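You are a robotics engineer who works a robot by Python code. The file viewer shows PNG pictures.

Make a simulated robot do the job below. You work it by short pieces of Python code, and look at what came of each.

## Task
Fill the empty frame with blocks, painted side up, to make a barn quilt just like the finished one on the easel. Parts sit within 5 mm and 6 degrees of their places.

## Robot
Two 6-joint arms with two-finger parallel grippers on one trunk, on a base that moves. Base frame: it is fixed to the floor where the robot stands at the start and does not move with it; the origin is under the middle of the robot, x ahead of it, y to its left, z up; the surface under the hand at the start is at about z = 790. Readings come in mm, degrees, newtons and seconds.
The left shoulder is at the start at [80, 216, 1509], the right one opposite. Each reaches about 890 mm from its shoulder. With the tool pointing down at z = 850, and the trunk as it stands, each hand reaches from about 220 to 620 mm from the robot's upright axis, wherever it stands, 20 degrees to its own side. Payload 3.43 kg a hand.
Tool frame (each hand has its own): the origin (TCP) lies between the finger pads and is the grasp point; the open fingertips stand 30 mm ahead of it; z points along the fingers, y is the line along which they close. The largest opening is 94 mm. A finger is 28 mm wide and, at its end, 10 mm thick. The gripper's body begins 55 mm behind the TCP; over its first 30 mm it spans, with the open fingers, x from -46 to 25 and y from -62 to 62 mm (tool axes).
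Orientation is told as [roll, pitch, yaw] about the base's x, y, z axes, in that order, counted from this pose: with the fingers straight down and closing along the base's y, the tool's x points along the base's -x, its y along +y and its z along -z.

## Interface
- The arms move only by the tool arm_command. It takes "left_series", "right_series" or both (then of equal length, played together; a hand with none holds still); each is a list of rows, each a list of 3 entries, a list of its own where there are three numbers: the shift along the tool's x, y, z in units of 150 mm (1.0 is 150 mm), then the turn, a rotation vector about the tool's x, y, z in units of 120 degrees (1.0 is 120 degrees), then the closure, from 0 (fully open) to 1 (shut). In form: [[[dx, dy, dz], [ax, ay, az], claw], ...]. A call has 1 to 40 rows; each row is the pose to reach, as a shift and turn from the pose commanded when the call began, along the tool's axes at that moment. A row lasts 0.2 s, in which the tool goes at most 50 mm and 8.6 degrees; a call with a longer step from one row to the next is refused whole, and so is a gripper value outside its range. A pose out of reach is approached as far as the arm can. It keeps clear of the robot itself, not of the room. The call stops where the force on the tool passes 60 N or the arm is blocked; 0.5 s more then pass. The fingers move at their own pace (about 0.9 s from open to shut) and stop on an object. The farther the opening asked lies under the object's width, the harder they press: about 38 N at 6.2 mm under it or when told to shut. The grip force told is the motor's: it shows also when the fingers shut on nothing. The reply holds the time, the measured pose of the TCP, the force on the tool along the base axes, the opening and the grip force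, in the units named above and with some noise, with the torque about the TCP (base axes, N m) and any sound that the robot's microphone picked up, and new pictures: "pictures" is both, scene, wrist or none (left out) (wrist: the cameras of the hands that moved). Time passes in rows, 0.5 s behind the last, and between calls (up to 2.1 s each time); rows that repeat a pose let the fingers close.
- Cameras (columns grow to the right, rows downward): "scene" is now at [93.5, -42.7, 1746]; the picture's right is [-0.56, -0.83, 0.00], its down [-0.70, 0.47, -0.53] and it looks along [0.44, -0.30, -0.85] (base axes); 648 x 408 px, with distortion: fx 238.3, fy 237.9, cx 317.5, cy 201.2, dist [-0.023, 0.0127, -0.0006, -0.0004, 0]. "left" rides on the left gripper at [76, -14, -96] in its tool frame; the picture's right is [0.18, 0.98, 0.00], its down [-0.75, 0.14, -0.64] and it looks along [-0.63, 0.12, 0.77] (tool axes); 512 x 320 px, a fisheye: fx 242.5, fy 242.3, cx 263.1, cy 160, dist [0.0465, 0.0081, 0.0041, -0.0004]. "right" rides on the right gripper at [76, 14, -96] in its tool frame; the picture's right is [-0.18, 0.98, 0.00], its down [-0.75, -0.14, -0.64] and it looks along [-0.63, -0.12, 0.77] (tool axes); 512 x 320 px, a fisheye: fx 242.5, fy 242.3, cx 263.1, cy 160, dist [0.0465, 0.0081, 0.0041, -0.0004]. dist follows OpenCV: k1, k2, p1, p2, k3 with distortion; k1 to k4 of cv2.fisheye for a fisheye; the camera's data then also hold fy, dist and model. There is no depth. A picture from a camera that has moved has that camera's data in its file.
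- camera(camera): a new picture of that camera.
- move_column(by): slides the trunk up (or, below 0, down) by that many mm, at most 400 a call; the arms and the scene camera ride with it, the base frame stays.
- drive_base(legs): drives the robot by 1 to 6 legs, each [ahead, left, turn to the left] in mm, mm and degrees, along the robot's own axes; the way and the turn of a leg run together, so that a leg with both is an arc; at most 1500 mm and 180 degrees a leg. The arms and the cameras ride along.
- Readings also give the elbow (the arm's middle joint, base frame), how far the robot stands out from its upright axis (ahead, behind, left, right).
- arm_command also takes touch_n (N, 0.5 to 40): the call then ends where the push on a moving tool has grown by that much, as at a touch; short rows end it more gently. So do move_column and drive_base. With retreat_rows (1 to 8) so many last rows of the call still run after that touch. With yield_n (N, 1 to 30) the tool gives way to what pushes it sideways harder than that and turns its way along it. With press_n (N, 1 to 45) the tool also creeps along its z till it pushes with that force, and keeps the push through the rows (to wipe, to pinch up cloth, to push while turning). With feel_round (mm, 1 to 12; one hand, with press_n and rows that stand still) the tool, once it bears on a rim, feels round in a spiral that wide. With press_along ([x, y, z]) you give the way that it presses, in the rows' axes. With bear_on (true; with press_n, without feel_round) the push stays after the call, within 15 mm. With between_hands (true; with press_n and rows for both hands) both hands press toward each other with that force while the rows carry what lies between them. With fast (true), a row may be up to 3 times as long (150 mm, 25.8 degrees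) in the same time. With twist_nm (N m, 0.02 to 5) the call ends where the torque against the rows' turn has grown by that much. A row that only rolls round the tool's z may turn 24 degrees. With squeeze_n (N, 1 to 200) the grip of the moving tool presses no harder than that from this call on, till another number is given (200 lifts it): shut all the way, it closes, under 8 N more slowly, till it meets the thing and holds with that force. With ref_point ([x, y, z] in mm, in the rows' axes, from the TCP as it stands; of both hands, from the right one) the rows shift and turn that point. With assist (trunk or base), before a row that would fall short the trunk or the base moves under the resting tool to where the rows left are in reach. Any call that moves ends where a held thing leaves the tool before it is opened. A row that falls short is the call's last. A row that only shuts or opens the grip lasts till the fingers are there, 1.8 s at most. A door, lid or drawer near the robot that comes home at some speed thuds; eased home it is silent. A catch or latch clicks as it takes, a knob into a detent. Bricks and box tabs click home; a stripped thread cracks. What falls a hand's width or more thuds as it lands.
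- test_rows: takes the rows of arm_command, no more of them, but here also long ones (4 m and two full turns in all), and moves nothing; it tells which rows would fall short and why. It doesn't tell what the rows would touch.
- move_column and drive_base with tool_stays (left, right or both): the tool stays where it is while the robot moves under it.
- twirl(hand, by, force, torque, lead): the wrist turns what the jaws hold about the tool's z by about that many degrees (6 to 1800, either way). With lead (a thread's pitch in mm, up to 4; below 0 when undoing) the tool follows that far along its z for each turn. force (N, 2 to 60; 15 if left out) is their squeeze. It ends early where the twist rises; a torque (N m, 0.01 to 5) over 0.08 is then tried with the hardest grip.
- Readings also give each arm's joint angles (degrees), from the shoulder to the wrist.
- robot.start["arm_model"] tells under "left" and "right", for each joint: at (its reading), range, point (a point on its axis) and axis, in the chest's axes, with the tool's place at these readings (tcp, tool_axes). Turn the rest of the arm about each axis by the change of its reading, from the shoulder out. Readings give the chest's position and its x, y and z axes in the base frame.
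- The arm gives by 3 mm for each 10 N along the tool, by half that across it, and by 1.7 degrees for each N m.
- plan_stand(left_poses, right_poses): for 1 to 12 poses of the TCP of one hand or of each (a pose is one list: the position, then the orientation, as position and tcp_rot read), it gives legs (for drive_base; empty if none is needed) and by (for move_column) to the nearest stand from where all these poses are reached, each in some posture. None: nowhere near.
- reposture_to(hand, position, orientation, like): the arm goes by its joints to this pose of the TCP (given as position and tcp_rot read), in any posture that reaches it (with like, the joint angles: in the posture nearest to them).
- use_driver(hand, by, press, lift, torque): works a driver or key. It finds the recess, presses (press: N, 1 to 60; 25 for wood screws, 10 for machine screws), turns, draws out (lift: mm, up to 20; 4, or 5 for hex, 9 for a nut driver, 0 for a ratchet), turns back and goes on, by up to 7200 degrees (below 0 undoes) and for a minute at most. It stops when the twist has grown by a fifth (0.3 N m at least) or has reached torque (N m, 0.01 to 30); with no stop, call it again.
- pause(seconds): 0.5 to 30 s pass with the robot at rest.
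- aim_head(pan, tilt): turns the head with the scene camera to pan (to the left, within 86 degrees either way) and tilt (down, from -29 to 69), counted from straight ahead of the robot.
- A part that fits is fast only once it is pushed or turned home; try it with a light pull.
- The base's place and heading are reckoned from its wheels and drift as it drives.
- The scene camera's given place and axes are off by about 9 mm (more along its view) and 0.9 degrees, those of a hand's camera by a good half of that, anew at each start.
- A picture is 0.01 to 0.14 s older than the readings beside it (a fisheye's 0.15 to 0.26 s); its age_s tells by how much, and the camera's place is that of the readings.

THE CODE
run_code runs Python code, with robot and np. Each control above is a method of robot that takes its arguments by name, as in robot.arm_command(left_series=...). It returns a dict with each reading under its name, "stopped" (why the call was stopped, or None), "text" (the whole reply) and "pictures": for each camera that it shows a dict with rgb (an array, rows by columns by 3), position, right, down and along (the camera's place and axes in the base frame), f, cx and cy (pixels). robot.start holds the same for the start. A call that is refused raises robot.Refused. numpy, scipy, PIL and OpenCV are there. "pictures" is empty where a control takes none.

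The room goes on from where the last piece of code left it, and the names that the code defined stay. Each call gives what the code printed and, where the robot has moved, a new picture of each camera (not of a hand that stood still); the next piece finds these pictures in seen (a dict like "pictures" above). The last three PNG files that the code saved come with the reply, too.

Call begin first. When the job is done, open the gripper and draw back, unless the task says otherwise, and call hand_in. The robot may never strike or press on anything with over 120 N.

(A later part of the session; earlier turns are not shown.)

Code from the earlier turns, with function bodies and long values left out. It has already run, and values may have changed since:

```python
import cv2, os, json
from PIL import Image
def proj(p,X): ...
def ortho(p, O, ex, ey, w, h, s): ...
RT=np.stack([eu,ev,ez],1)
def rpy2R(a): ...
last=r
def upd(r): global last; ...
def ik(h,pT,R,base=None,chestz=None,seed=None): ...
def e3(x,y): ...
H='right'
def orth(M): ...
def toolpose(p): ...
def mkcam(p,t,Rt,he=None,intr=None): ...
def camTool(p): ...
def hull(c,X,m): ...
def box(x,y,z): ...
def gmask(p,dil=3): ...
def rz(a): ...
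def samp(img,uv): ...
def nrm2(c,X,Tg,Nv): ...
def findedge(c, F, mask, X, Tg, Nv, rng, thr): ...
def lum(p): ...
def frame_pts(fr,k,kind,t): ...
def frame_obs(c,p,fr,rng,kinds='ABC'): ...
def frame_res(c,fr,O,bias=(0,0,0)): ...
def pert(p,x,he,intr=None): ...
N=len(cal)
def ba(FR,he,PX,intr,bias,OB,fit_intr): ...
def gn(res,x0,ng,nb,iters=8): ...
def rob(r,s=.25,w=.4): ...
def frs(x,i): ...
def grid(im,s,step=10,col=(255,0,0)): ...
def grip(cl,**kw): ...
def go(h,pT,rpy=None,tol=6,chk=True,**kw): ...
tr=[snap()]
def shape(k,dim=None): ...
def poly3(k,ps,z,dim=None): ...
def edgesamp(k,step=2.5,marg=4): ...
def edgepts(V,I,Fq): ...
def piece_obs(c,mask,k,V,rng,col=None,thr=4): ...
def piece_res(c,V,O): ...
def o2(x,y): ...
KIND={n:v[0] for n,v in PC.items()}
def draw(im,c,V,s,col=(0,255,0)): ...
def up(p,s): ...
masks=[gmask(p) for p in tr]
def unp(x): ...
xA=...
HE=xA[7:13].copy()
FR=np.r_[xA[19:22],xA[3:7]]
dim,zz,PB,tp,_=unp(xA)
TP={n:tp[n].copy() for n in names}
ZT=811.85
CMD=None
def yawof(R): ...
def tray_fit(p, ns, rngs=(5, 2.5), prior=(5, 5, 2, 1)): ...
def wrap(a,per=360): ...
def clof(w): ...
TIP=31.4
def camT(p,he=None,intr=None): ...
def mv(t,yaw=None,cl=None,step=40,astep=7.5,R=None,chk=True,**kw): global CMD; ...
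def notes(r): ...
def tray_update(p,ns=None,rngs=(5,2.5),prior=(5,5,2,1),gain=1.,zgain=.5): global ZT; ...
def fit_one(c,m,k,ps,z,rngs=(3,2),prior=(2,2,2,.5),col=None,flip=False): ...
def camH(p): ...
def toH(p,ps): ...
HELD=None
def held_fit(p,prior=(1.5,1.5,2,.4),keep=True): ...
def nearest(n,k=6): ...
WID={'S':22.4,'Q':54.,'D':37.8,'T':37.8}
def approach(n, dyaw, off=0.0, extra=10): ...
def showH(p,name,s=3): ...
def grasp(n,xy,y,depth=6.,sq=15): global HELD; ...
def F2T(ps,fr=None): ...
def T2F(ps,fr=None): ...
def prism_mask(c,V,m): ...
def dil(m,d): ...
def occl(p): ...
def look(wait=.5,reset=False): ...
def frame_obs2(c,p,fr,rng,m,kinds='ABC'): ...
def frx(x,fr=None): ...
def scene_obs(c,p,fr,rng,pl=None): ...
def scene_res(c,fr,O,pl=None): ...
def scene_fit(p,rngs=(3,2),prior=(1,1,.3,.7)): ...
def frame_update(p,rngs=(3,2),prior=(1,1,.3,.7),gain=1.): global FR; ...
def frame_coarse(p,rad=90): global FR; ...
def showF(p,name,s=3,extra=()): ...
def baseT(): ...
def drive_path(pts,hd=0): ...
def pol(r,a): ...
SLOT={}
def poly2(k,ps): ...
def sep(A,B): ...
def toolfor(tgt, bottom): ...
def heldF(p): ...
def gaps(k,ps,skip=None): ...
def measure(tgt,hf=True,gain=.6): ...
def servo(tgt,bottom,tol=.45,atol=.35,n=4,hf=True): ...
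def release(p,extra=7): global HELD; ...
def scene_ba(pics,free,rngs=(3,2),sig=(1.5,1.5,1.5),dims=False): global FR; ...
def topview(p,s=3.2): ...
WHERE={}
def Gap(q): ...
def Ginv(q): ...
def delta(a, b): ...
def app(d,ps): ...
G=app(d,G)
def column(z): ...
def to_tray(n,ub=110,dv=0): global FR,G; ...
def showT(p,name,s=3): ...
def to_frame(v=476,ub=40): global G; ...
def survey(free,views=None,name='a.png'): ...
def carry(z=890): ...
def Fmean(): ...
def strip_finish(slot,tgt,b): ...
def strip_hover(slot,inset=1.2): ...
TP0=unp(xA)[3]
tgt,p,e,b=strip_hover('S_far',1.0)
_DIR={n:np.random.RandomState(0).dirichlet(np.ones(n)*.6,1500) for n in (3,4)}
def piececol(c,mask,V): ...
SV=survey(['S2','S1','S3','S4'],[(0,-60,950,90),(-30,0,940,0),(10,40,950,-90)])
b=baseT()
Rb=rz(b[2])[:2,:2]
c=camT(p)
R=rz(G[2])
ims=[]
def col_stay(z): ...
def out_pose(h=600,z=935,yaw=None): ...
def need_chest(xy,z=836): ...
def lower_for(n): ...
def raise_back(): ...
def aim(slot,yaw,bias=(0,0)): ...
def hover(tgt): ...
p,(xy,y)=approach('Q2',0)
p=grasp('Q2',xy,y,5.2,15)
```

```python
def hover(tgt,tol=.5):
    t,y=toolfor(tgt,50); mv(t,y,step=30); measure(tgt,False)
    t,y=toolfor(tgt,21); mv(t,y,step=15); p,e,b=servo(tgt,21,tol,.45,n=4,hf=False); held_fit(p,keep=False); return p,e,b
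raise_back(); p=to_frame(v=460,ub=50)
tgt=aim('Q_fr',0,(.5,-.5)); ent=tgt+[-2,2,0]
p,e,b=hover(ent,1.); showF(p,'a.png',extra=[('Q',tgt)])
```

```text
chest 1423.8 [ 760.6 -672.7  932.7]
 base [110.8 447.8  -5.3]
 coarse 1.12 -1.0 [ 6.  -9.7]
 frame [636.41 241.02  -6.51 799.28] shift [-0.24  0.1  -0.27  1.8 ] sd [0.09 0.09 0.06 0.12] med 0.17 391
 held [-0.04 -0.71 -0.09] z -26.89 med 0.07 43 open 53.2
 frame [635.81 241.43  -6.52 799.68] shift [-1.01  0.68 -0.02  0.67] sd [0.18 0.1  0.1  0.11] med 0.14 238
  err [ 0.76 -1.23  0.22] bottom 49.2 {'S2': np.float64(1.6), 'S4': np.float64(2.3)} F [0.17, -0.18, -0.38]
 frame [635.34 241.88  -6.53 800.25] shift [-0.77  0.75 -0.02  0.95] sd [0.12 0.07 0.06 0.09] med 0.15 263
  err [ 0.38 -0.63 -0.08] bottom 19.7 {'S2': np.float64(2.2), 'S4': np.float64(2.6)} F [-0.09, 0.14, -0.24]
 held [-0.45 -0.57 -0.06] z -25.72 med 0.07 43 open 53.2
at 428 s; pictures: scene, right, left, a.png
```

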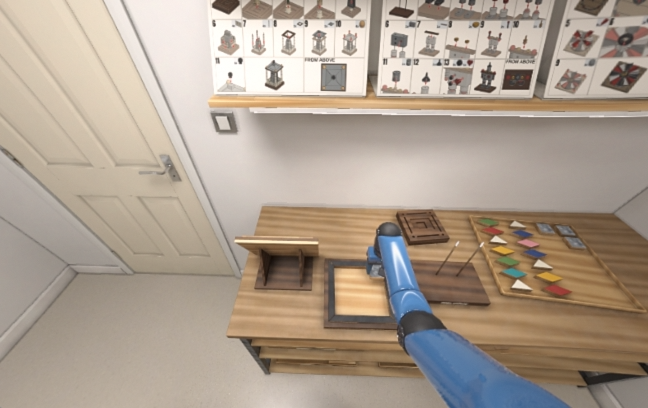

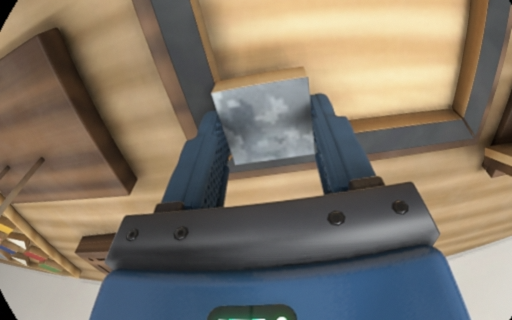

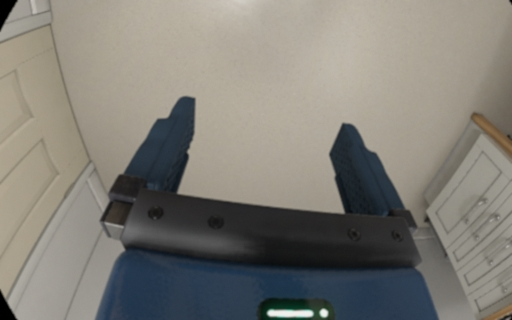

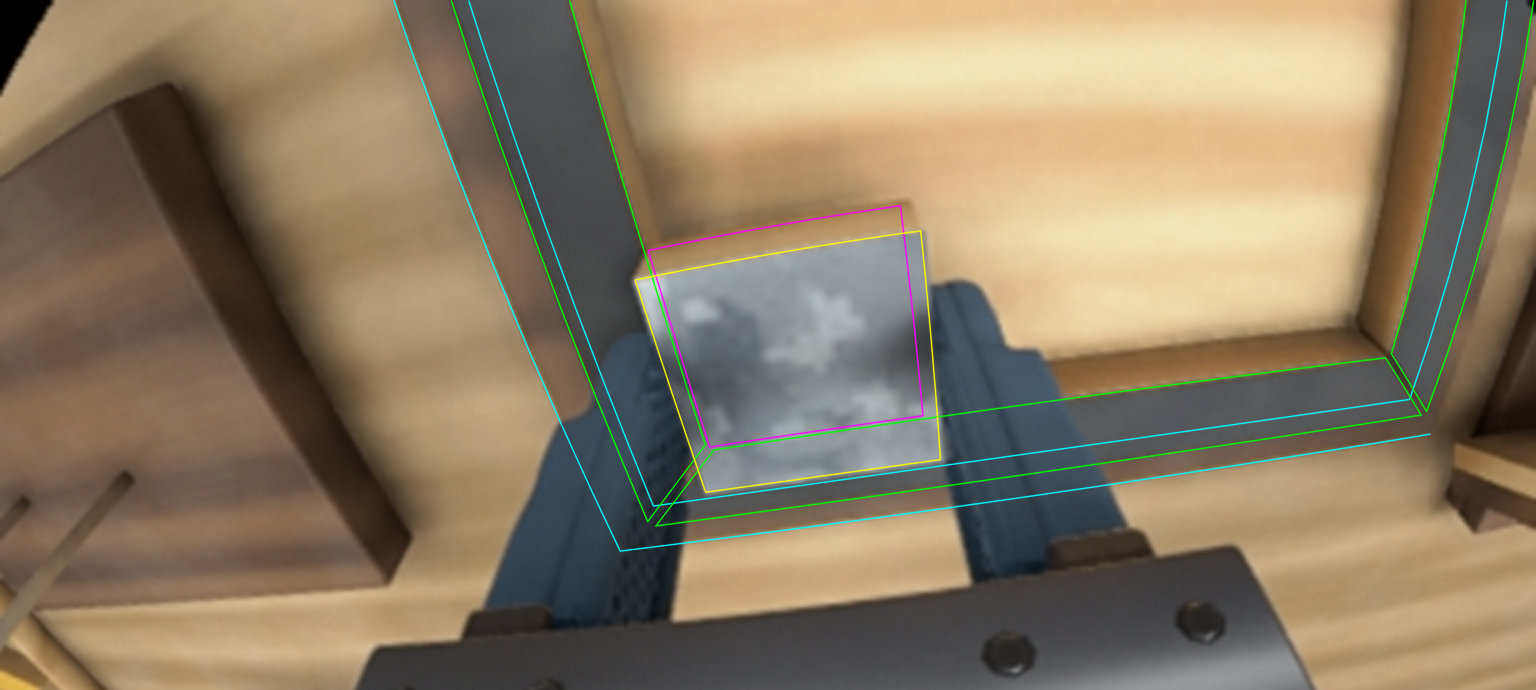

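```python
def findedge_rgb(c,mask,X,Tg,Nv,rng,thr=5):
    img=c['rgb'].astype(np.float32); uv,t,n=nrm2(c,X,Tg,Nv); s=np.arange(-rng-1.5,rng+1.51,.25)
    Gd=uv[:,None,:]+s[None,:,None]*n[:,None,:]
    pr=sum(samp(img,Gd+k*t[:,None,:]) for k in (-1.5,-.75,0,.75,1.5))/5
    ci=pr[:,(s>=-3)&(s<=-1.5)].mean(1); co=pr[:,(s>=1.25)&(s<=2.5)].mean(1); d=ci-co; dn=np.linalg.norm(d,axis=1)
    pr=(pr*(d/(dn[:,None]+1e-6))[:,None,:]).sum(2); g=-(pr[:,4:]-pr[:,:-4]); sg=s[2:-2]
    ok=(uv[:,0]>0)&(uv[:,0]<511)&(uv[:,1]>0)&(uv[:,1]<319)&(dn>18)
    mk=cv2.remap(mask,Gd[...,0].astype(np.float32),Gd[...,1].astype(np.float32),cv2.INTER_NEAREST,borderValue=1)
    g=np.where(mk[:,2:-2]>0,-1e3,g); i=np.argmax(g[:,3:-3],1)+3; a=np.arange(len(i)); gm=g[a,i]
    W=np.stack([g[a,i+k] for k in range(-3,4)],1)
    ok&=(gm>thr)&(W.min(1)>-900)&(W[:,2]<=gm)&(W[:,4]<=gm)&(mk[:,len(s)//2]==0)
    Wc=np.maximum(W-.6*gm[:,None],0); off=sg[i]+(Wc*np.arange(-3,4)*.25).sum(1)/(Wc.sum(1)+1e-9)
    return uv+off[:,None]*n,n,ok,gm
_piece_obs0=piece_obs
def piece_obs(c,mask,k,V,rng,col=None,thr=4):
    if k=='Q' and rng<=3.1:
        I,Fq=edgesamp(k,2.5); X,Tg,Nv=edgepts(V,I,Fq); uv,n,ok,gm=findedge_rgb(c,mask,X,Tg,Nv,rng)
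        return (I[ok],Fq[ok],uv[ok],n[ok]) if ok.sum()>=6 else None
    return _piece_obs0(c,mask,k,V,rng,col,thr)
rr=[]
for i,q in enumerate(tr):
    c=pert(q,unp(xA)[4][N+i],HE)
    for n in ('Q1','Q2','Q3','Q4'):
        V=poly3('Q',TP0[n],811.85); O=piece_obs(c,masks[i],'Q',V,2)
        if O is not None and len(O[0])>60: rr.append(piece_res(c,V,O).mean())
print(np.round(rr,2)); PB['Q']=-float(np.mean(rr)); print(PB)
for pr in (.05,3):
    print(fit_one(camH(p),gmask(p,2),'Q',HELD['ps'],-25.9,prior=(1,1,1,pr))[:4])
```

```text
[-0.3  -0.3  -0.23 -0.31 -0.29 -0.3  -0.2  -0.35]
{'D': np.float64(0.2144088428315545), 'T': np.float64(0.26582653668658923), 'Q': 0.2866020647452666, 'S': np.float64(0.1352736907223378)}
(array([-0.47577489, -0.45269175, -0.36324828]), np.float64(-25.884113219953363), 0.27884026791830596, 43)
(array([-0.93923179, -0.38184317, -0.25844076]), np.float64(-25.061625510376043), 0.09612388813151285, 43)
at 428 s; pictures: none, as the robot has not moved
```

```python
def grasp(n,xy,y,depth=5.2,sq=15):
    global HELD
    k=KIND[n]
    r=mv([*xy,ZT+TIP-depth],y,step=4,touch_n=4)
    if r['stopped']: raise RuntimeError('touched on the way down')
    p0=look(); tray_update(p0,nearest(n,7),rngs=(3,2),prior=(1,1,.5,.5),zgain=1)
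    ps,z,med,cnt,_=fit_one(camT(p0),gmask(p0,2),k,TP[n],ZT,prior=(.7,.7,1,.05))
    HELD=dict(n=n,ps=toH(p0,ps),z=z-p0['t'][2]); print(' before',HELD['ps'].round(2),round(HELD['z'],2),round(med,2),cnt)
    r=grip(1.,squeeze_n=sq); notes(r); p1=look(.8); print(' grip',last[H+'_opening'],last[H+'_gripper_force'],last[H+'_mean force'])
    HELD['ps'][1]*=.3; HELD['from']=TP.pop(n)
    mv(CMD[0]+[0,0,30],step=10); p2=look(); ps,z,med,cnt=held_fit(p2,prior=(1.5,1.5,2,.08))
    if cnt<15 or med>.7 or abs(last[H+'_opening']-WID[k])>3: showH(p2,'a.png'); raise RuntimeError('grip doubtful')
    return p2
def to_frame(v=476,ub=40):
    global G
    mv([*CMD[0][:2],max(890,CMD[0][2])]); carry(); b=Ginv(baseT())
    drive_path([Gap((ub,b[1])),Gap((ub,v))],G[2]); look(.8,reset=True)
    a=FR[:3].copy(); mv([FR[0]-50,FR[1]-10,950],FR[2],step=30); p=look(); frame_coarse(p); x,sd,med,cnt=frame_update(p,(5,3,2),(8,8,2,1.5))
    if med>.35 or cnt<120: showF(p,'a.png'); raise RuntimeError('frame fit doubtful')
    if np.linalg.norm(FR[:2]-a[:2])>30 or abs(FR[2]-a[2])>3.5: showF(p,'a.png'); raise RuntimeError('frame has moved')
    d=delta(a,FR[:3]); G=app(d,G)
    for n in TP: TP[n]=app(d,TP[n])
    if HELD:
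        ps,z,med,cnt=held_fit(p,prior=(1.5,1.5,2,.05))
        if cnt<15 or med>.7: showF(p,'a.png'); raise RuntimeError('held piece doubtful')
    return p
def insert(slot,tgt,ent,b):
    dep=TIP+HELD['z']; fin=dep+1.1
    r=mv(CMD[0]+[0,0,13.5-b],step=1.5,touch_n=2); p,e,b=measure(ent,False)
    ps,z,med,cnt=held_fit(p,keep=False,prior=(1,1,1,.05))
    if r['stopped'] or np.abs(ps-HELD['ps']).max()>1.0: showF(p,'a.png'); raise RuntimeError('met something')
    r=mv(CMD[0]+[0,0,fin-b],step=1.5,touch_n=2.5)
    if r['stopped']: mv(CMD[0]+[0,0,.8])
    p,e,b=servo(tgt,fin,.45,.45,n=4,hf=False)
    if b>fin+1.2: mv(CMD[0]+[0,0,fin-b],step=1,touch_n=2.5); p,e,b=measure(tgt,False)
    if b>fin+2.5: showF(p,'a.png'); raise RuntimeError('stuck high')
    if Fmean()[2]>1.2: mv(CMD[0]+[0,0,.7]); p,e,b=measure(tgt,False)
    WHERE[HELD['n']]=slot; n=release(p); mv(CMD[0]+[0,0,20]); return n
HELD['z']=-25.4; held_fit(p,prior=(1,1,1,.02)); p,e,b=measure(ent,False)
n=insert('Q_fr',tgt,ent,b); SV=survey([n])
```

```text
held [-0.74 -0.41 -0.29] z -25.4 med 0.17 43 open 53.2
 frame [635.13 242.11  -6.55 800.44] shift [-0.35  0.38 -0.04  0.32] sd [0.12 0.07 0.06 0.1 ] med 0.17 260
  err [-0.29 -0.35 -0.26] bottom 21.3 {'S2': np.float64(2.4), 'S4': np.float64(3.1)} F [0.34, -0.31, -0.16]
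 frame [635.02 241.38  -6.5  800.05] shift [-0.19 -1.21  0.1  -0.65] sd [0.12 0.07 0.06 0.09] med 0.14 249
  err [-0.47  0.63 -0.3 ] bottom 14.0 {'S2': np.float64(3.4), 'S4': np.float64(3.3)} F [-0.13, -0.18, -0.02]
 held [-0.77 -0.39 -0.13] z -25.39 med 0.16 43 open 53.2
 frame [635.57 241.5   -6.51 800.23] shift [ 0.93  0.19 -0.02  0.3 ] sd [0.12 0.08 0.06 0.1 ] med 0.13 238
  err [-2.87  1.88 -0.3 ] bottom 7.2 {'S2': np.float64(2.6), 'S4': np.float64(3.7)} F [-0.41, -0.36, -0.04]
 frame [635.42 241.86  -6.47 799.81] shift [-0.26  0.6   0.06 -0.71] sd [0.12 0.08 0.06 0.1 ] med 0.13 234
  err [-0.35  0.   -0.29] bottom 7.9 {'S2': np.float64(0.7), 'S4': np.float64(1.2)} F [-0.39, 0.22, -0.52]
 frame [635.15 241.43  -6.33 799.7 ] shift [-0.27 -0.43  0.14 -0.11] sd [0.08 0.07 0.04 0.12] med 0.2 502
 frame [635.78 241.93  -6.43 799.76] shift [ 0.63  0.51 -0.09  0.05] sd [0.08 0.08 0.04 0.13] med 0.23 466
 Q2      Q_fr       moved [-0.04 -0.21  0.82] off slot [ 0.11 -0.71  0.53] sd [0.15 0.14 0.35] pts 136
   gaps {'S2': 0.4, 'S4': 1.3}
at 444 s; pictures: scene, right, a.png
```

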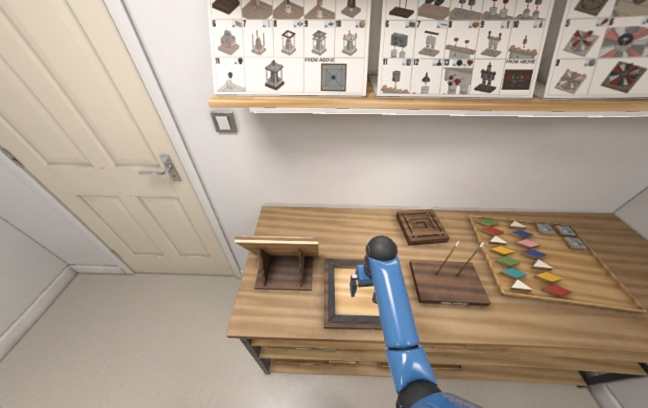

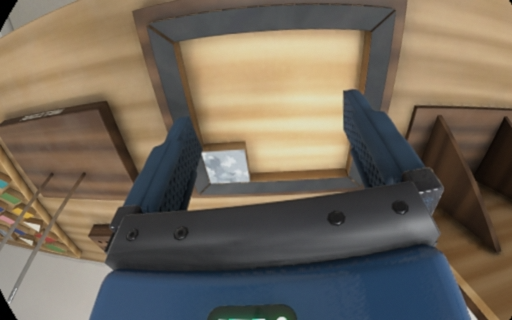

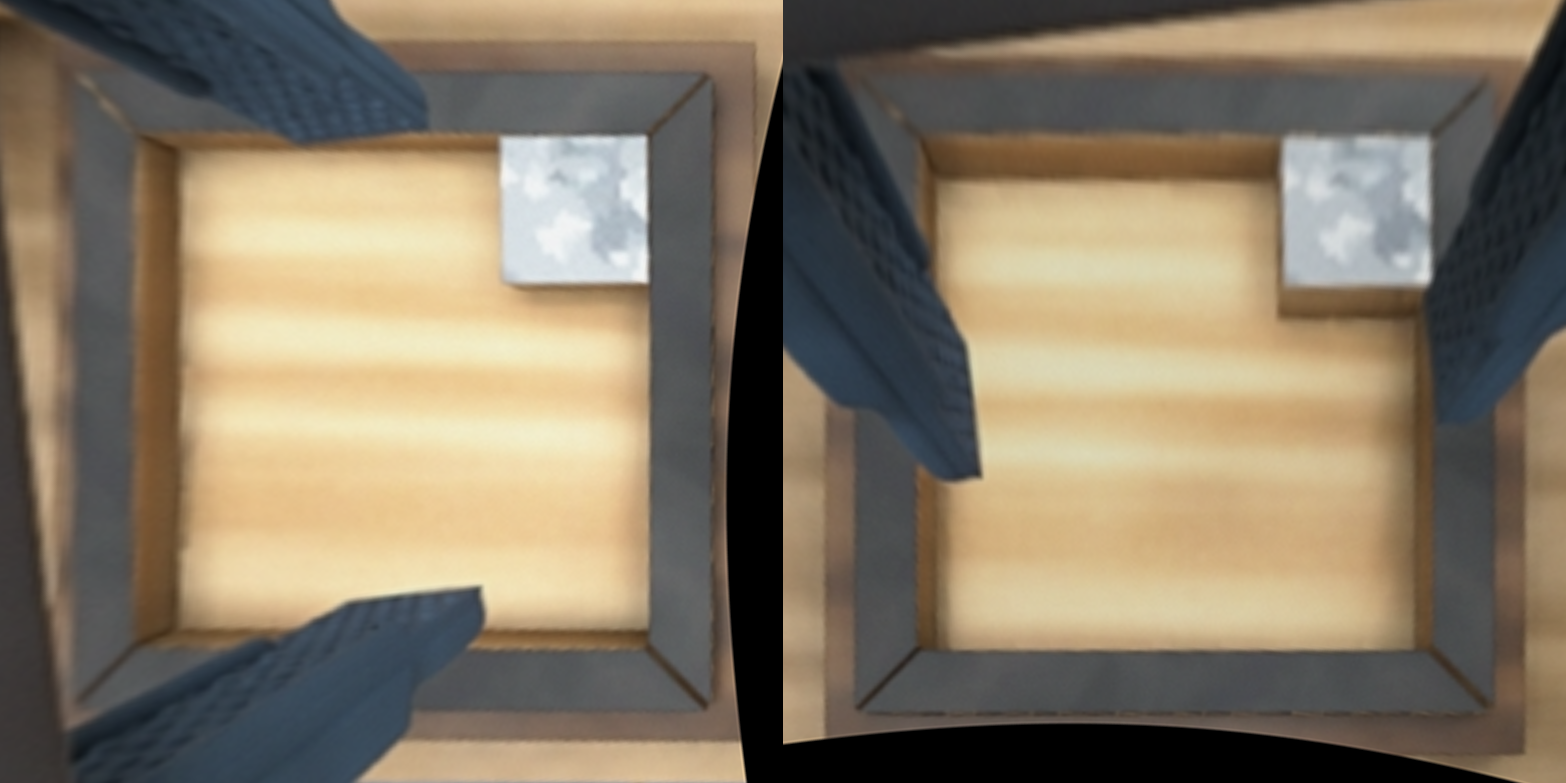

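```python
def survey(free,views=None,name='a.png'):
    pics=[]
    for (du,dv,z,y) in (views or [(0,-60,950,90),(-58,0,950,0)]):
        mv([*F2T([du,dv,0])[:2],z],y+FR[2],cl=0,step=35); p=look(); frame_update(p,(4,2),(2,2,.5,1)); pics.append(p)
    scene_ba(pics,free)
    Image.fromarray(np.hstack([topview(p,2.7 if len(pics)<3 else 2.1) for p in pics])).save(name); return pics
def do_square(n,slot,v=470,ub=50):
    p,(xy,y)=approach(n,wrap(G[2]-TP[n][2],360)-wrap(G[2]-TP[n][2],90))
    p=grasp(n,xy,y); showH(p,'b.png',2)
    raise_back(); p=to_frame(v=v,ub=ub)
    sg=np.sign(SLOT[slot][:2]); tgt=aim(slot,0,sg*.5); ent=tgt-np.r_[sg*2,0]
    p,e,b=hover(ent,1.)
    n=insert(slot,tgt,ent,b); return survey([n])
to_tray('Q1',ub=118); lower_for('Q1'); SV=do_square('Q1','Q_fl',v=500,ub=60)
```

```text
base [ 103.  -448.9   -6.3]
 tray shift [ 5.42 13.12  0.22 -2.22] med 0.09 530
 reach 611 1306.4818327021087
 chest 1308.9 [ 755.3 -739.6  935.2]
 tray shift [ 0.01 -1.51 -0.04  0.69] med 0.13 496
 tray shift [-0.17 -0.33 -0.02 -0.69] med 0.1 344
 own [-0.17  0.07  0.06] 0.05 72
 tray shift [0.53 0.88 0.27 0.43] med 0.23 175
 tray shift [-0.27 -0.23 -0.14  0.57] med 0.13 197
 before [-0.52 -0.06 -0.15] -25.56 0.14 71
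 grip 53.5 13.8 [0.49, 0.12, 0.84]
 held [-0.74 -0.24 -0.22] z -25.6 med 0.18 42 open 53.5
 chest 1423.2 [ 744.6 -736.5  936.1]
 base [139.1 507.5  -7.3]
 coarse 1.16 -2.0 [  2.5 -17.5]
 frame [641.12 237.33  -7.7  800.08] shift [0.32 0.27 0.51 0.32] sd [0.08 0.08 0.05 0.12] med 0.18 433
 held [-0.77 -0.07 -0.01] z -25.6 med 0.17 43 open 53.5
 frame [640.64 237.29  -7.73 799.28] shift [-0.79 -0.07 -0.06 -1.34] sd [0.17 0.1  0.09 0.11] med 0.24 324
  err [ 0.3  -0.18  0.24] bottom 51.0 {'S1': np.float64(2.9), 'S4': np.float64(2.4)} F [-0.09, -0.26, -0.43]
 frame [640.37 236.8   -7.73 799.51] shift [-0.46 -0.81 -0.    0.39] sd [0.13 0.09 0.07 0.09] med 0.24 306
  err [ 0.46  0.45 -0.11] bottom 20.6 {'S1': np.float64(2.3), 'S4': np.float64(2.1)} F [-0.02, 0.01, -0.26]
 held [-0.79 -0.14  0.13] z -25.76 med 0.15 43 open 53.5
 frame [640.07 237.34  -7.8  799.87] shift [-0.5   0.91 -0.11  0.59] sd [0.13 0.09 0.07 0.09] med 0.26 292
  err [ 0.9  -0.29 -0.05] bottom 12.6 {'S1': np.float64(3.1), 'S4': np.float64(1.7)} F [0.27, 0.07, -0.12]
 held [-0.84 -0.09  0.1 ] z -25.61 med 0.17 43 open 53.5
 frame [640.22 236.92  -7.84 800.02] shift [ 0.26 -0.71 -0.07  0.25] sd [0.12 0.09 0.07 0.09] med 0.28 317
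  err [-1.64 -1.3  -0.04] bottom 7.3 {'S1': np.float64(2.1), 'S4': np.float64(2.3)} F [-0.02, -0.39, -0.25]
 frame [640.09 236.8   -7.89 800.11] shift [-0.22 -0.2  -0.08  0.16] sd [0.12 0.09 0.07 0.09] med 0.25 299
  err [-0.46 -0.16 -0.02] bottom 7.0 {'S1': np.float64(1.0), 'S4': np.float64(1.1)} F [0.16, -0.29, 0.0]
 frame [640.5  236.94  -7.89 799.94] shift [ 0.68  0.23  0.01 -0.28] sd [0.13 0.09 0.07 0.09] med 0.33 309
  err [-0.49 -0.3  -0.03] bottom 7.7 {'S1': np.float64(1.1), 'S4': np.float64(1.1)} F [-0.24, -0.04, -0.62]
 frame [640.76 237.04  -7.89 799.88] shift [ 0.44  0.17  0.01 -0.11] sd [0.13 0.09 0.07 0.09] med 0.3 312
  err [-0.38 -0.25 -0.03] bottom 7.7 {'S1': np.float64(1.1), 'S4': np.float64(1.0)} F [-0.08, 0.01, -0.15]
 frame [640.57 236.77  -7.89 799.72] shift [-0.33 -0.45 -0.   -0.26] sd [0.12 0.09 0.07 0.09] med 0.32 305
  err [-0.08 -0.2   0.07] bottom 7.9 {'S1': np.float64(1.0), 'S4': np.float64(0.8)} F [-1.99, 1.41, -0.62]
 frame [640.51 237.03  -7.75 798.79] shift [-0.05  0.26  0.14 -0.93] sd [0.08 0.08 0.04 0.13] med 0.26 541
 frame [640.25 237.49  -7.86 799.83] shift [-0.26  0.45 -0.12  1.04] sd [0.09 0.08 0.04 0.13] med 0.26 507
 Q1      Q_fl       moved [-0.64 -0.38 -0.33] off slot [-0.22 -0.08 -0.26] sd [0.19 0.19 0.44] pts 119
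   gaps {'S1': 1.3, 'S4': 1.2}
at 505 s; pictures: scene, right, left, b.png, a.png
```

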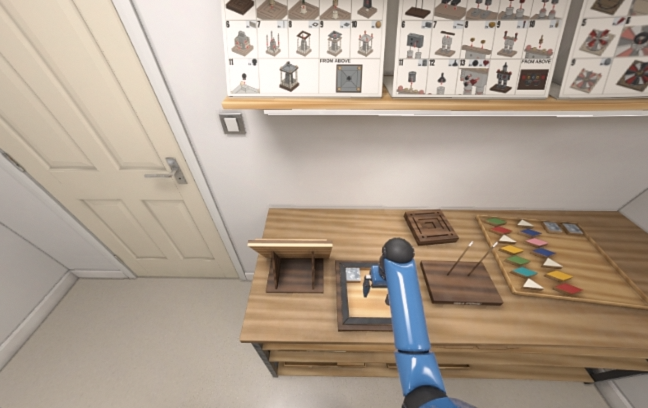

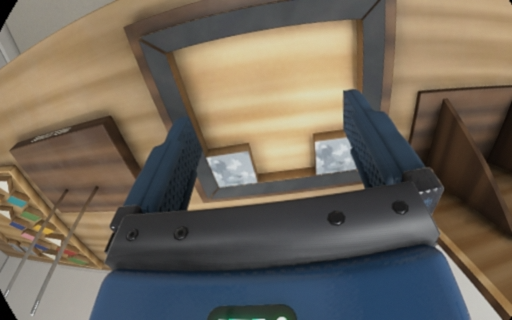

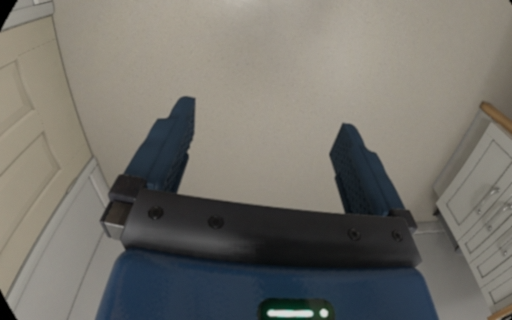

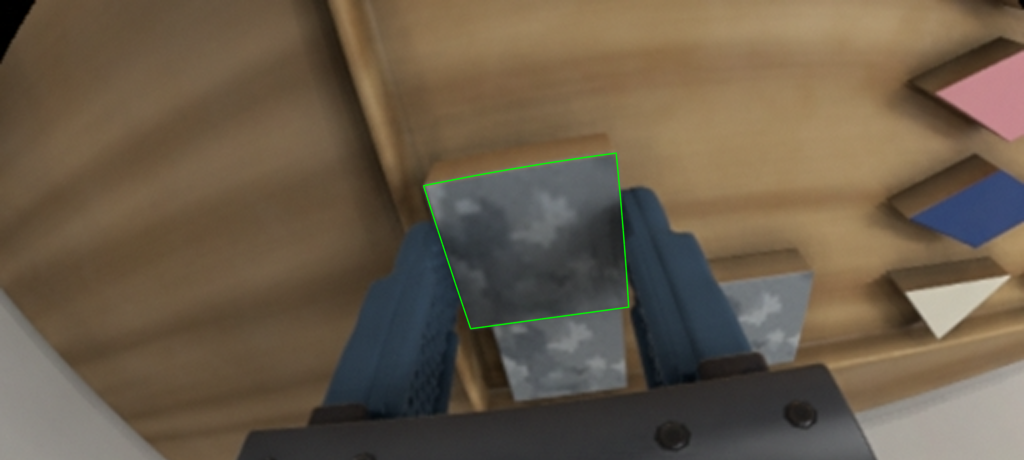

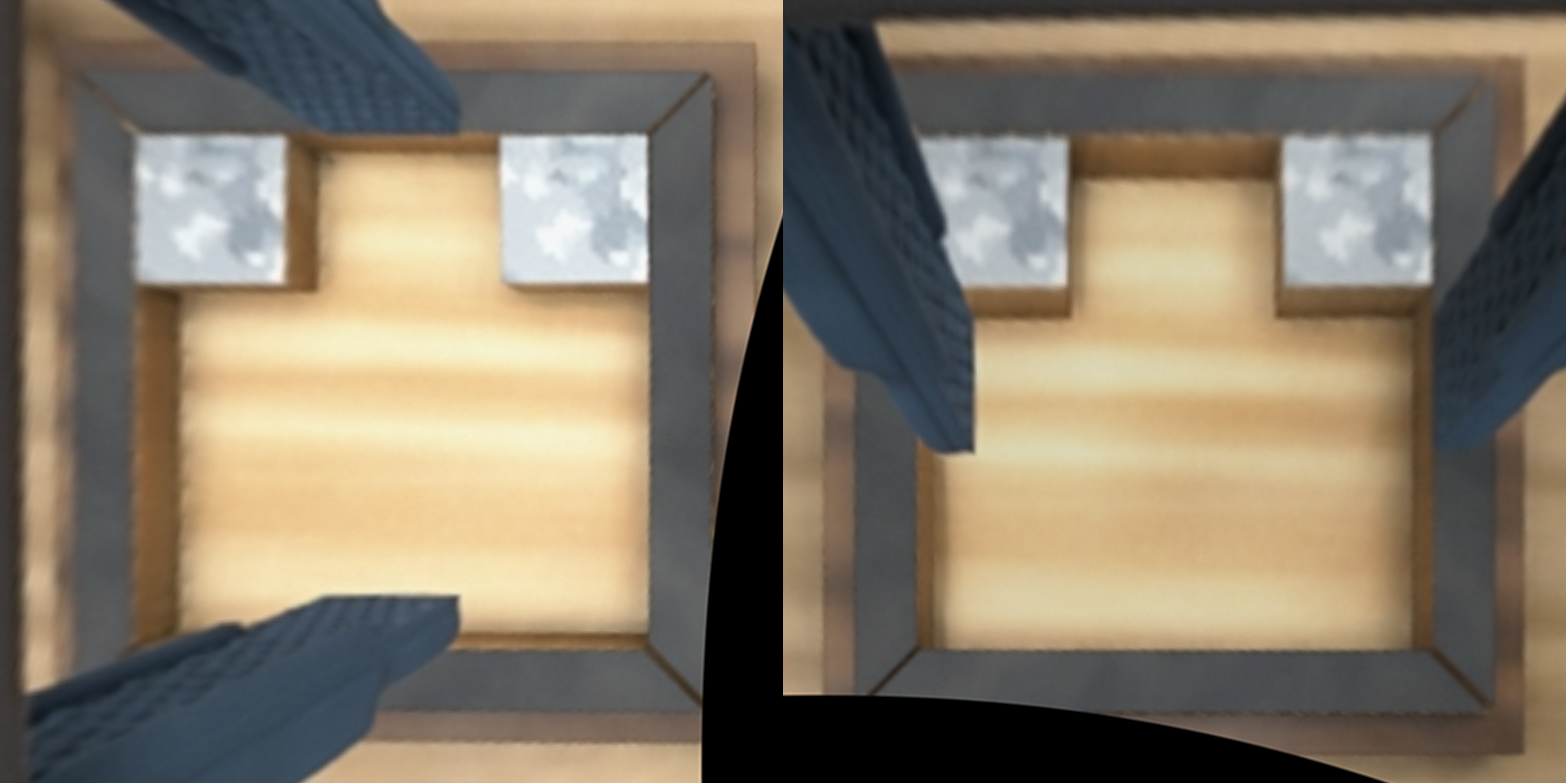

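```python
ZC=.7
def lean_pose(n,pitch,xl,dz,yaw=None):
    # near lower fingertip edge at xl ahead of the piece's middle and dz above its top
    y=(G[2]+wrap(TP[n][2]-G[2],90)) if yaw is None else yaw
    R=rpy2R([0,-pitch,y]); e=np.r_[TP[n][:2]+rz(y)[:2,0]*xl,ZT+dz]
    return e-R@np.array([14,0,TIP]),R
to_tray('Q4',ub=118,dv=-35)
out_pose(600,935); col_stay(1260); p=look(); tray_update(p,None,(6,2.5),(5,5,1,3),zgain=1)
t,R=lean_pose('Q4',20,-12,30); print(ik(H,t,RT@R)); t2,_=lean_pose('Q4',20,-12,-9); print(ik(H,t2,RT@R))
mv(t,R=R,cl=clof(64),step=25); p=look(); tray_update(p,None,(4,2.5),(2,2,1,1),zgain=1)
t,R=lean_pose('Q4',20,-12,4); mv(t,R=R,step=15); p=look(); tray_update(p,None,(3,2),(1,1,.5,1)); showT(p,'a.png')
```

```text
base [  80.2 -442.7   -8.2]
 tray shift [ 2.1  -2.13  0.18  0.11] med 0.1 599
 chest 1261.4 [ 722.4 -752.   935.4]
 tray shift [-0.08  1.03  0.11 -0.25] med 0.11 498
(array([ -6.9,  52.4,   0. ,  44.1,  -4.6, -77.1,  13.4]), 0.0, array([[ 438., -674., 1070.],
       [ 757., -682., 1069.]]))
(array([ -6.9,  53.4,   0. ,  35.2,  -4.8, -69.1,  14.1]), 0.0, array([[ 441., -674., 1075.],
       [ 757., -682., 1030.]]))
 tray shift [ 0.49 -0.07  0.1   1.01] med 0.17 263
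 tray shift [ 0.91 -0.15 -0.11 -0.72] med 0.16 244
at 526 s; pictures: scene, right, left, a.png
```

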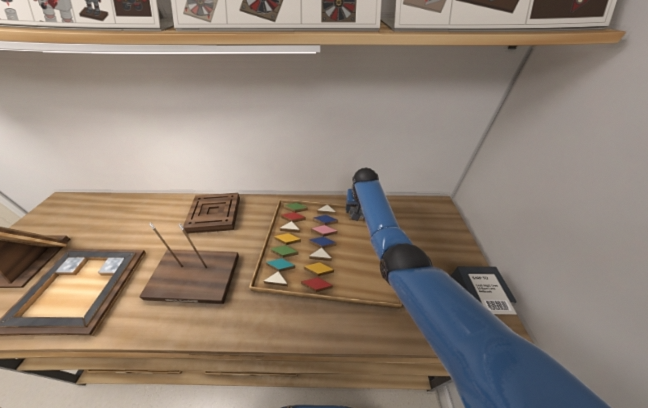

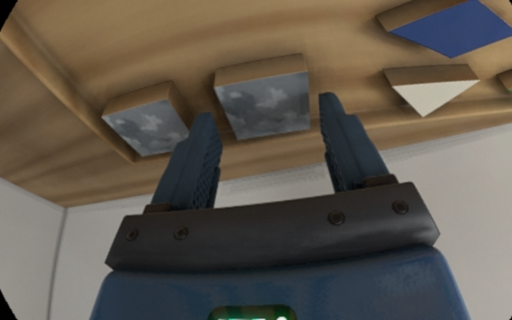

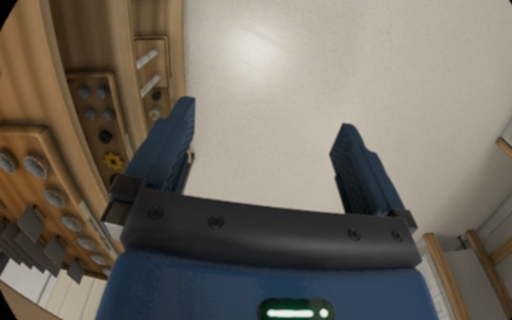

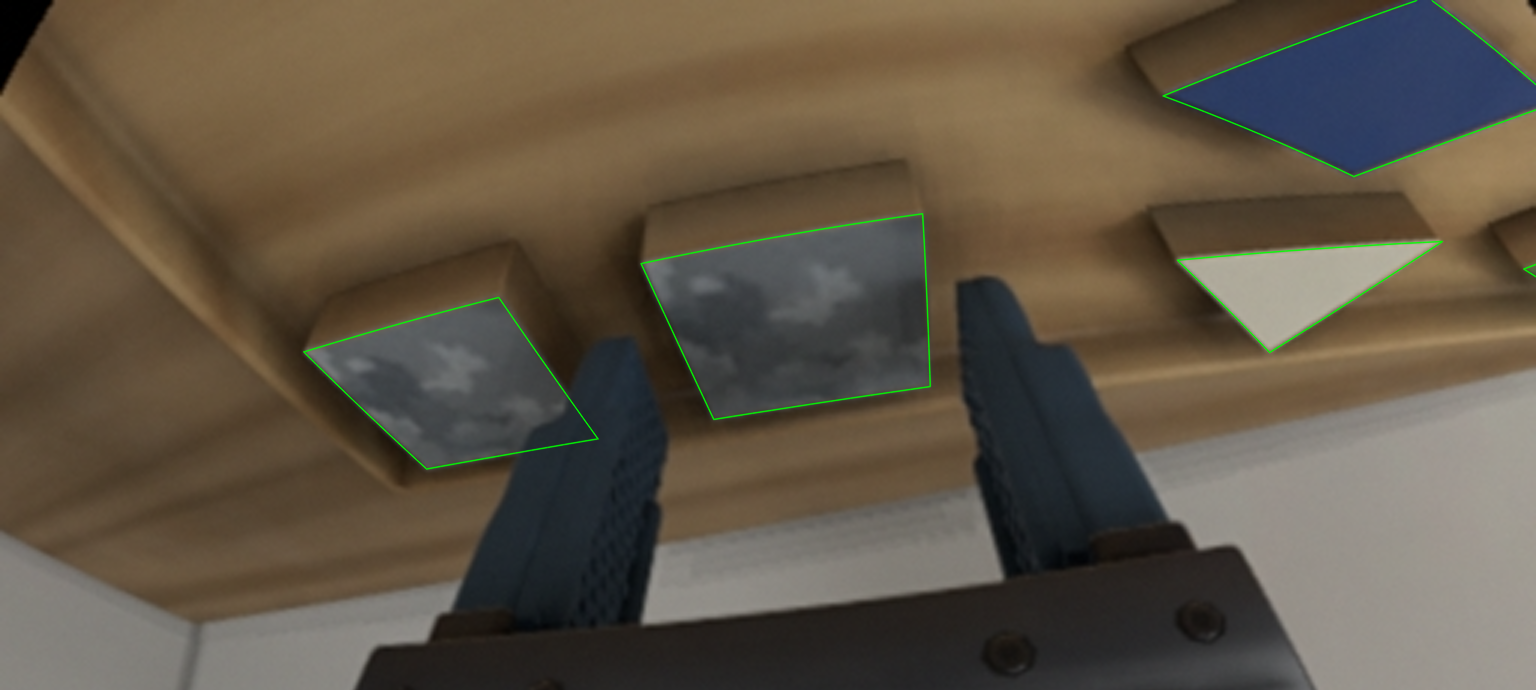

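```python
def lean_move(n,dist):
    t,R=lean_pose(n,20,-12,-9.5); r=mv(t,R=R,step=4,touch_n=4)
    if r['stopped']: raise RuntimeError('touched')
    r=grip(1.,squeeze_n=15); look(.8); print(' grip',last[H+'_opening'],last[H+'_gripper_force'])
    d=rz(yawof(R))[:,0]*-dist
    mv(t+[0,0,6],R=R,step=3); mv(t+d+[0,0,6],R=R,step=20); mv(t+d+[0,0,-.5],R=R,step=1.5,touch_n=2)
    grip(clof(64)); robot.pause(seconds=.5); TP[n][:2]+=d[:2]
    mv(CMD[0]+[0,0,40],R=R,step=10); p=look()
    ps,z,med,cnt,_=fit_one(camT(p),gmask(p),KIND[n],TP[n],ZT,rngs=(6,3,2),prior=(4,4,4,.3)); print(' now',(ps-TP[n]).round(2),round(med,2),cnt); TP[n]=ps
    return p
p=lean_move('Q4',150)
t,R=lean_pose('Q3',20,-12,30); mv(t,R=R,cl=clof(62.5),step=25); p=look(); tray_update(p,None,(4,2.5),(2,2,1,1),zgain=1)
t,R=lean_pose('Q3',20,-12,4); mv(t,R=R,step=15); p=look(); tray_update(p,nearest('Q3',4),(3,2),(1,1,.5,1)); showT(p,'b.png',2)
p=lean_move('Q3',150); showT(p,'a.png',2)
```

```text
grip 53.3 13.2
STOPPED stopped in row 5 (right hand): the force on the tool changed by as much as was asked; the commanded pose now lies on the row's line, as far along as the tool got
 now [-0.33 -2.24 -0.16] 0.06 72
 tray shift [-0.78 -1.23 -0.18 -1.29] med 0.05 123
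 tray shift [-0.02  0.75 -0.03 -0.24] med 0.14 104
 grip 53.5 14.2
 now [2.   0.95 0.37] 0.06 72
at 552 s; pictures: scene, right, b.png, a.png
```

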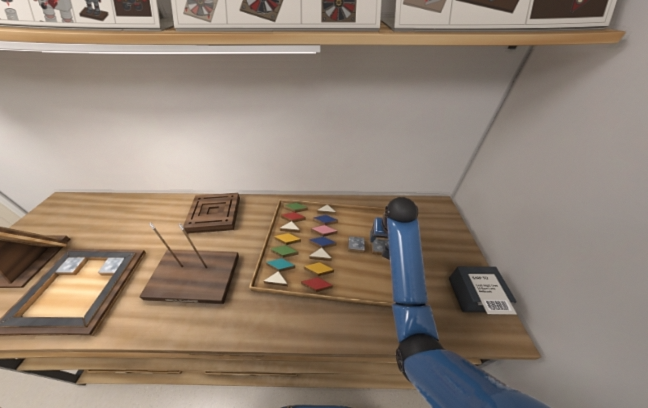

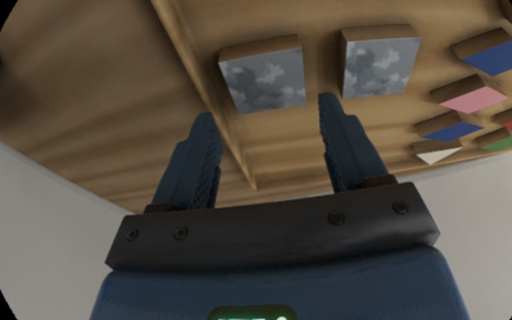

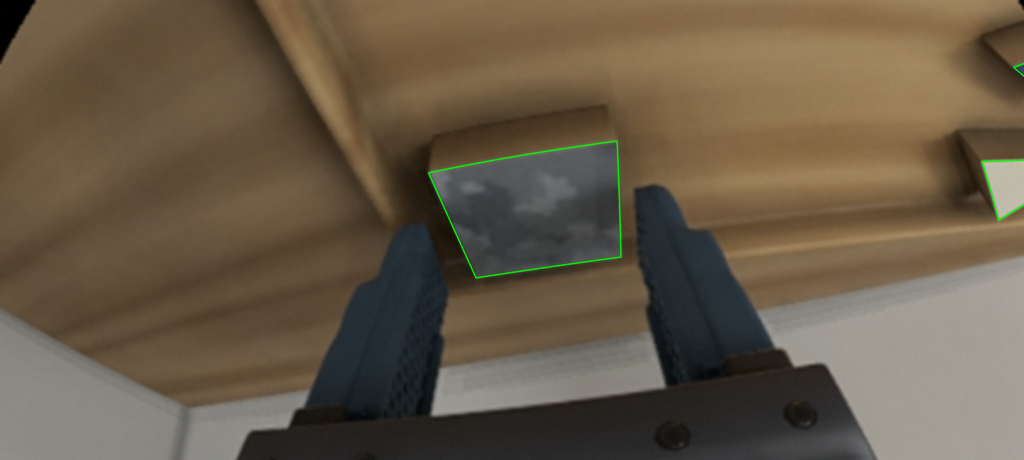

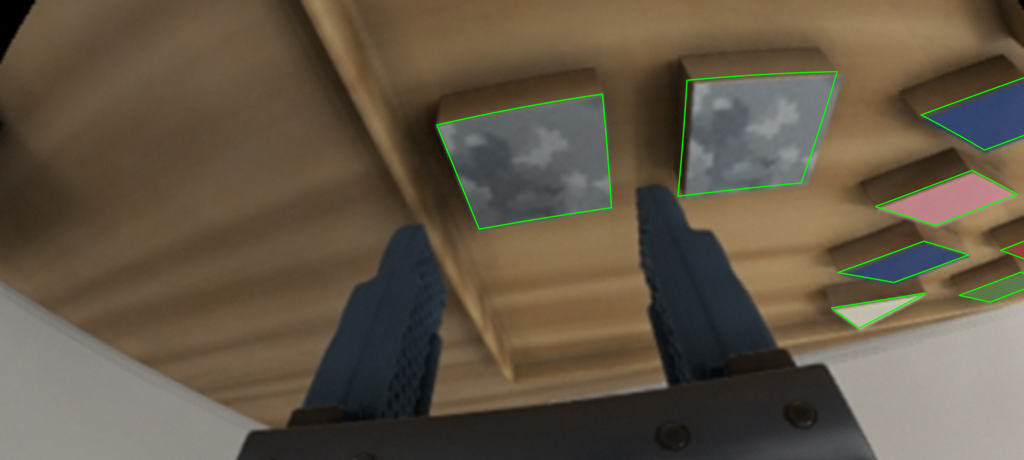

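```python
def tray_refit(p,movers):
    tray_update(p,[n for n in TP if n not in movers],(6,3,2),(5,5,1,2),zgain=1)
    for n in movers:
        ps,z,med,cnt,_=fit_one(camT(p),gmask(p),KIND[n],TP[n],ZT,rngs=(9,6,3,2),prior=(8,8,10,.1)); print(' refit',n,(ps-TP[n]).round(2),round(med,2),cnt); TP[n]=ps
_grasp=grasp
def grasp(n,xy,y,depth=5.2,sq=15):
    p=_grasp(n,xy,y,depth,sq); HELD['z']-=ZC; HELD['ps'][0]+=.55*ZC; held_fit(p,prior=(1.5,1.5,2,.02)); return p
mv([*Gap((790,-560)),925],G[2],step=25); col_stay(1428)
mv([*Gap((740,-570)),935],G[2],cl=0); p=look(); tray_refit(p,['Q3','Q4']); showT(p,'c.png',2)
SV=do_square('Q3','Q_nr',v=460,ub=30)
```

```text
chest 1425.2 [ 741.7 -633.4  926.1]
 tray shift [ 0.68  0.69  0.17 -0.73] med 0.08 454
 refit Q3 [-2.1  -0.36 -0.56] 0.14 72
 refit Q4 [0.06 1.76 0.24] 0.11 72
 tray shift [ 1.15 -0.23 -0.07  1.3 ] med 0.09 356
 own [ 0.18 -0.11  0.13] 0.15 72
 tray shift [-0.49 -0.43 -0.01  0.64] med 0.15 197
 tray shift [-0.8   0.05  0.   -0.17] med 0.13 246
 before [-0.89  0.05  0.19] -26.17 0.13 70
 grip 53.1 13.3 [0.18, 0.06, 0.26]
 held [-0.44 -0.35 -0.09] z -26.17 med 0.07 43 open 53.1
 held [-0.01 -0.45 -0.25] z -26.86 med 0.2 43 open 53.1
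 base [114.  473.6  -8.1]
 coarse 0.81 -1.0 [ 13.6 -17.2]
 frame [655.45 217.55  -8.91 799.12] shift [ 1.96 -0.24 -0.23 -0.72] sd [0.08 0.08 0.05 0.13] med 0.18 424
 held [-0.01 -0.25 -0.07] z -26.85 med 0.22 43 open 53.1
 frame [655.15 218.59  -8.98 799.28] shift [-0.49  1.73 -0.11  0.28] sd [0.07 0.08 0.04 0.1 ] med 0.15 427
  err [ 0.99 -1.59  0.22] bottom 50.3 {'S2': np.float64(1.3)} F [0.1, -0.17, -0.07]
 frame [654.91 219.58  -8.87 799.24] shift [-0.39  1.66  0.18 -0.07] sd [0.08 0.1  0.05 0.1 ] med 0.23 355
  err [-0.2 -1.6 -0.3] bottom 21.4 {'S2': np.float64(1.2), 'S3': np.float64(2.9)} F [0.25, 0.0, 0.06]
 frame [654.6  219.87  -8.86 798.93] shift [-0.52  0.47  0.02 -0.51] sd [0.07 0.09 0.04 0.09] med 0.2 351
  err [-0.12  0.11  0.18] bottom 21.5 {'S2': np.float64(3.0), 'S3': np.float64(3.1)} F [-0.39, 0.3, -0.1]
 held [-0.23 -0.48  0.05] z -26.38 med 0.15 43 open 53.1
 frame [654.63 220.48  -8.82 799.47] shift [0.05 1.02 0.06 0.9 ] sd [0.07 0.1  0.05 0.09] med 0.25 325
  err [ 0.92 -0.58  0.15] bottom 12.0 {'S2': np.float64(2.4)} F [0.38, -0.16, -0.38]
 held [ 0.06 -0.68  0.05] z -26.84 med 0.19 43 open 53.1
 frame [654.73 220.36  -8.83 799.49] shift [ 0.16 -0.19 -0.01  0.03] sd [0.07 0.11 0.05 0.1 ] med 0.3 293
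  err [2.33 1.63 0.14] bottom 6.3 {'S2': np.float64(2.6), 'S3': np.float64(3.5)} F [0.43, -0.11, -0.42]
 frame [654.82 220.38  -8.82 799.57] shift [0.16 0.02 0.02 0.12] sd [0.07 0.1  0.05 0.1 ] med 0.23 292
  err [0.4  0.64 0.06] bottom 6.3 {'S2': np.float64(1.6), 'S3': np.float64(1.6)} F [0.56, -0.21, -0.48]
 frame [654.55 220.4   -8.83 799.08] shift [-0.45  0.04 -0.02 -0.81] sd [0.08 0.11 0.05 0.1 ] med 0.22 292
  err [ 0.73 -0.31  0.08] bottom 6.8 {'S2': np.float64(0.7), 'S3': np.float64(2.0)} F [-0.07, -0.36, -0.65]
 frame [654.58 220.45  -8.79 799.62] shift [0.05 0.09 0.06 0.91] sd [0.08 0.11 0.05 0.1 ] med 0.26 293
  err [-0.31  0.39 -0.24] bottom 6.0 {'S2': np.float64(1.2), 'S3': np.float64(0.8)} F [0.18, 0.04, -0.29]
 frame [654.35 220.28  -8.75 799.5 ] shift [-0.38 -0.29  0.08 -0.21] sd [0.07 0.11 0.05 0.1 ] med 0.23 290
  err [ 0.47  0.   -0.27] bottom 6.4 {'S2': np.float64(0.8), 'S3': np.float64(1.6)} F [-0.09, -0.3, -0.5]
 frame [653.85 219.7   -8.93 799.68] shift [-0.51 -0.58 -0.19  0.19] sd [0.08 0.08 0.04 0.13] med 0.26 617
 frame [654.67 219.59  -8.94 798.62] shift [ 0.82 -0.11 -0.01 -1.07] sd [0.09 0.07 0.04 0.13] med 0.26 581
 Q3      Q_nr       moved [ 0.51 -0.13  0.82] off slot [ 0.47 -0.63  0.55] sd [0.12 0.13 0.29] pts 144
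   gaps {'S2': 0.6, 'S3': 2.0}
at 602 s; pictures: scene, right, left, c.png, b.png, a.png
```

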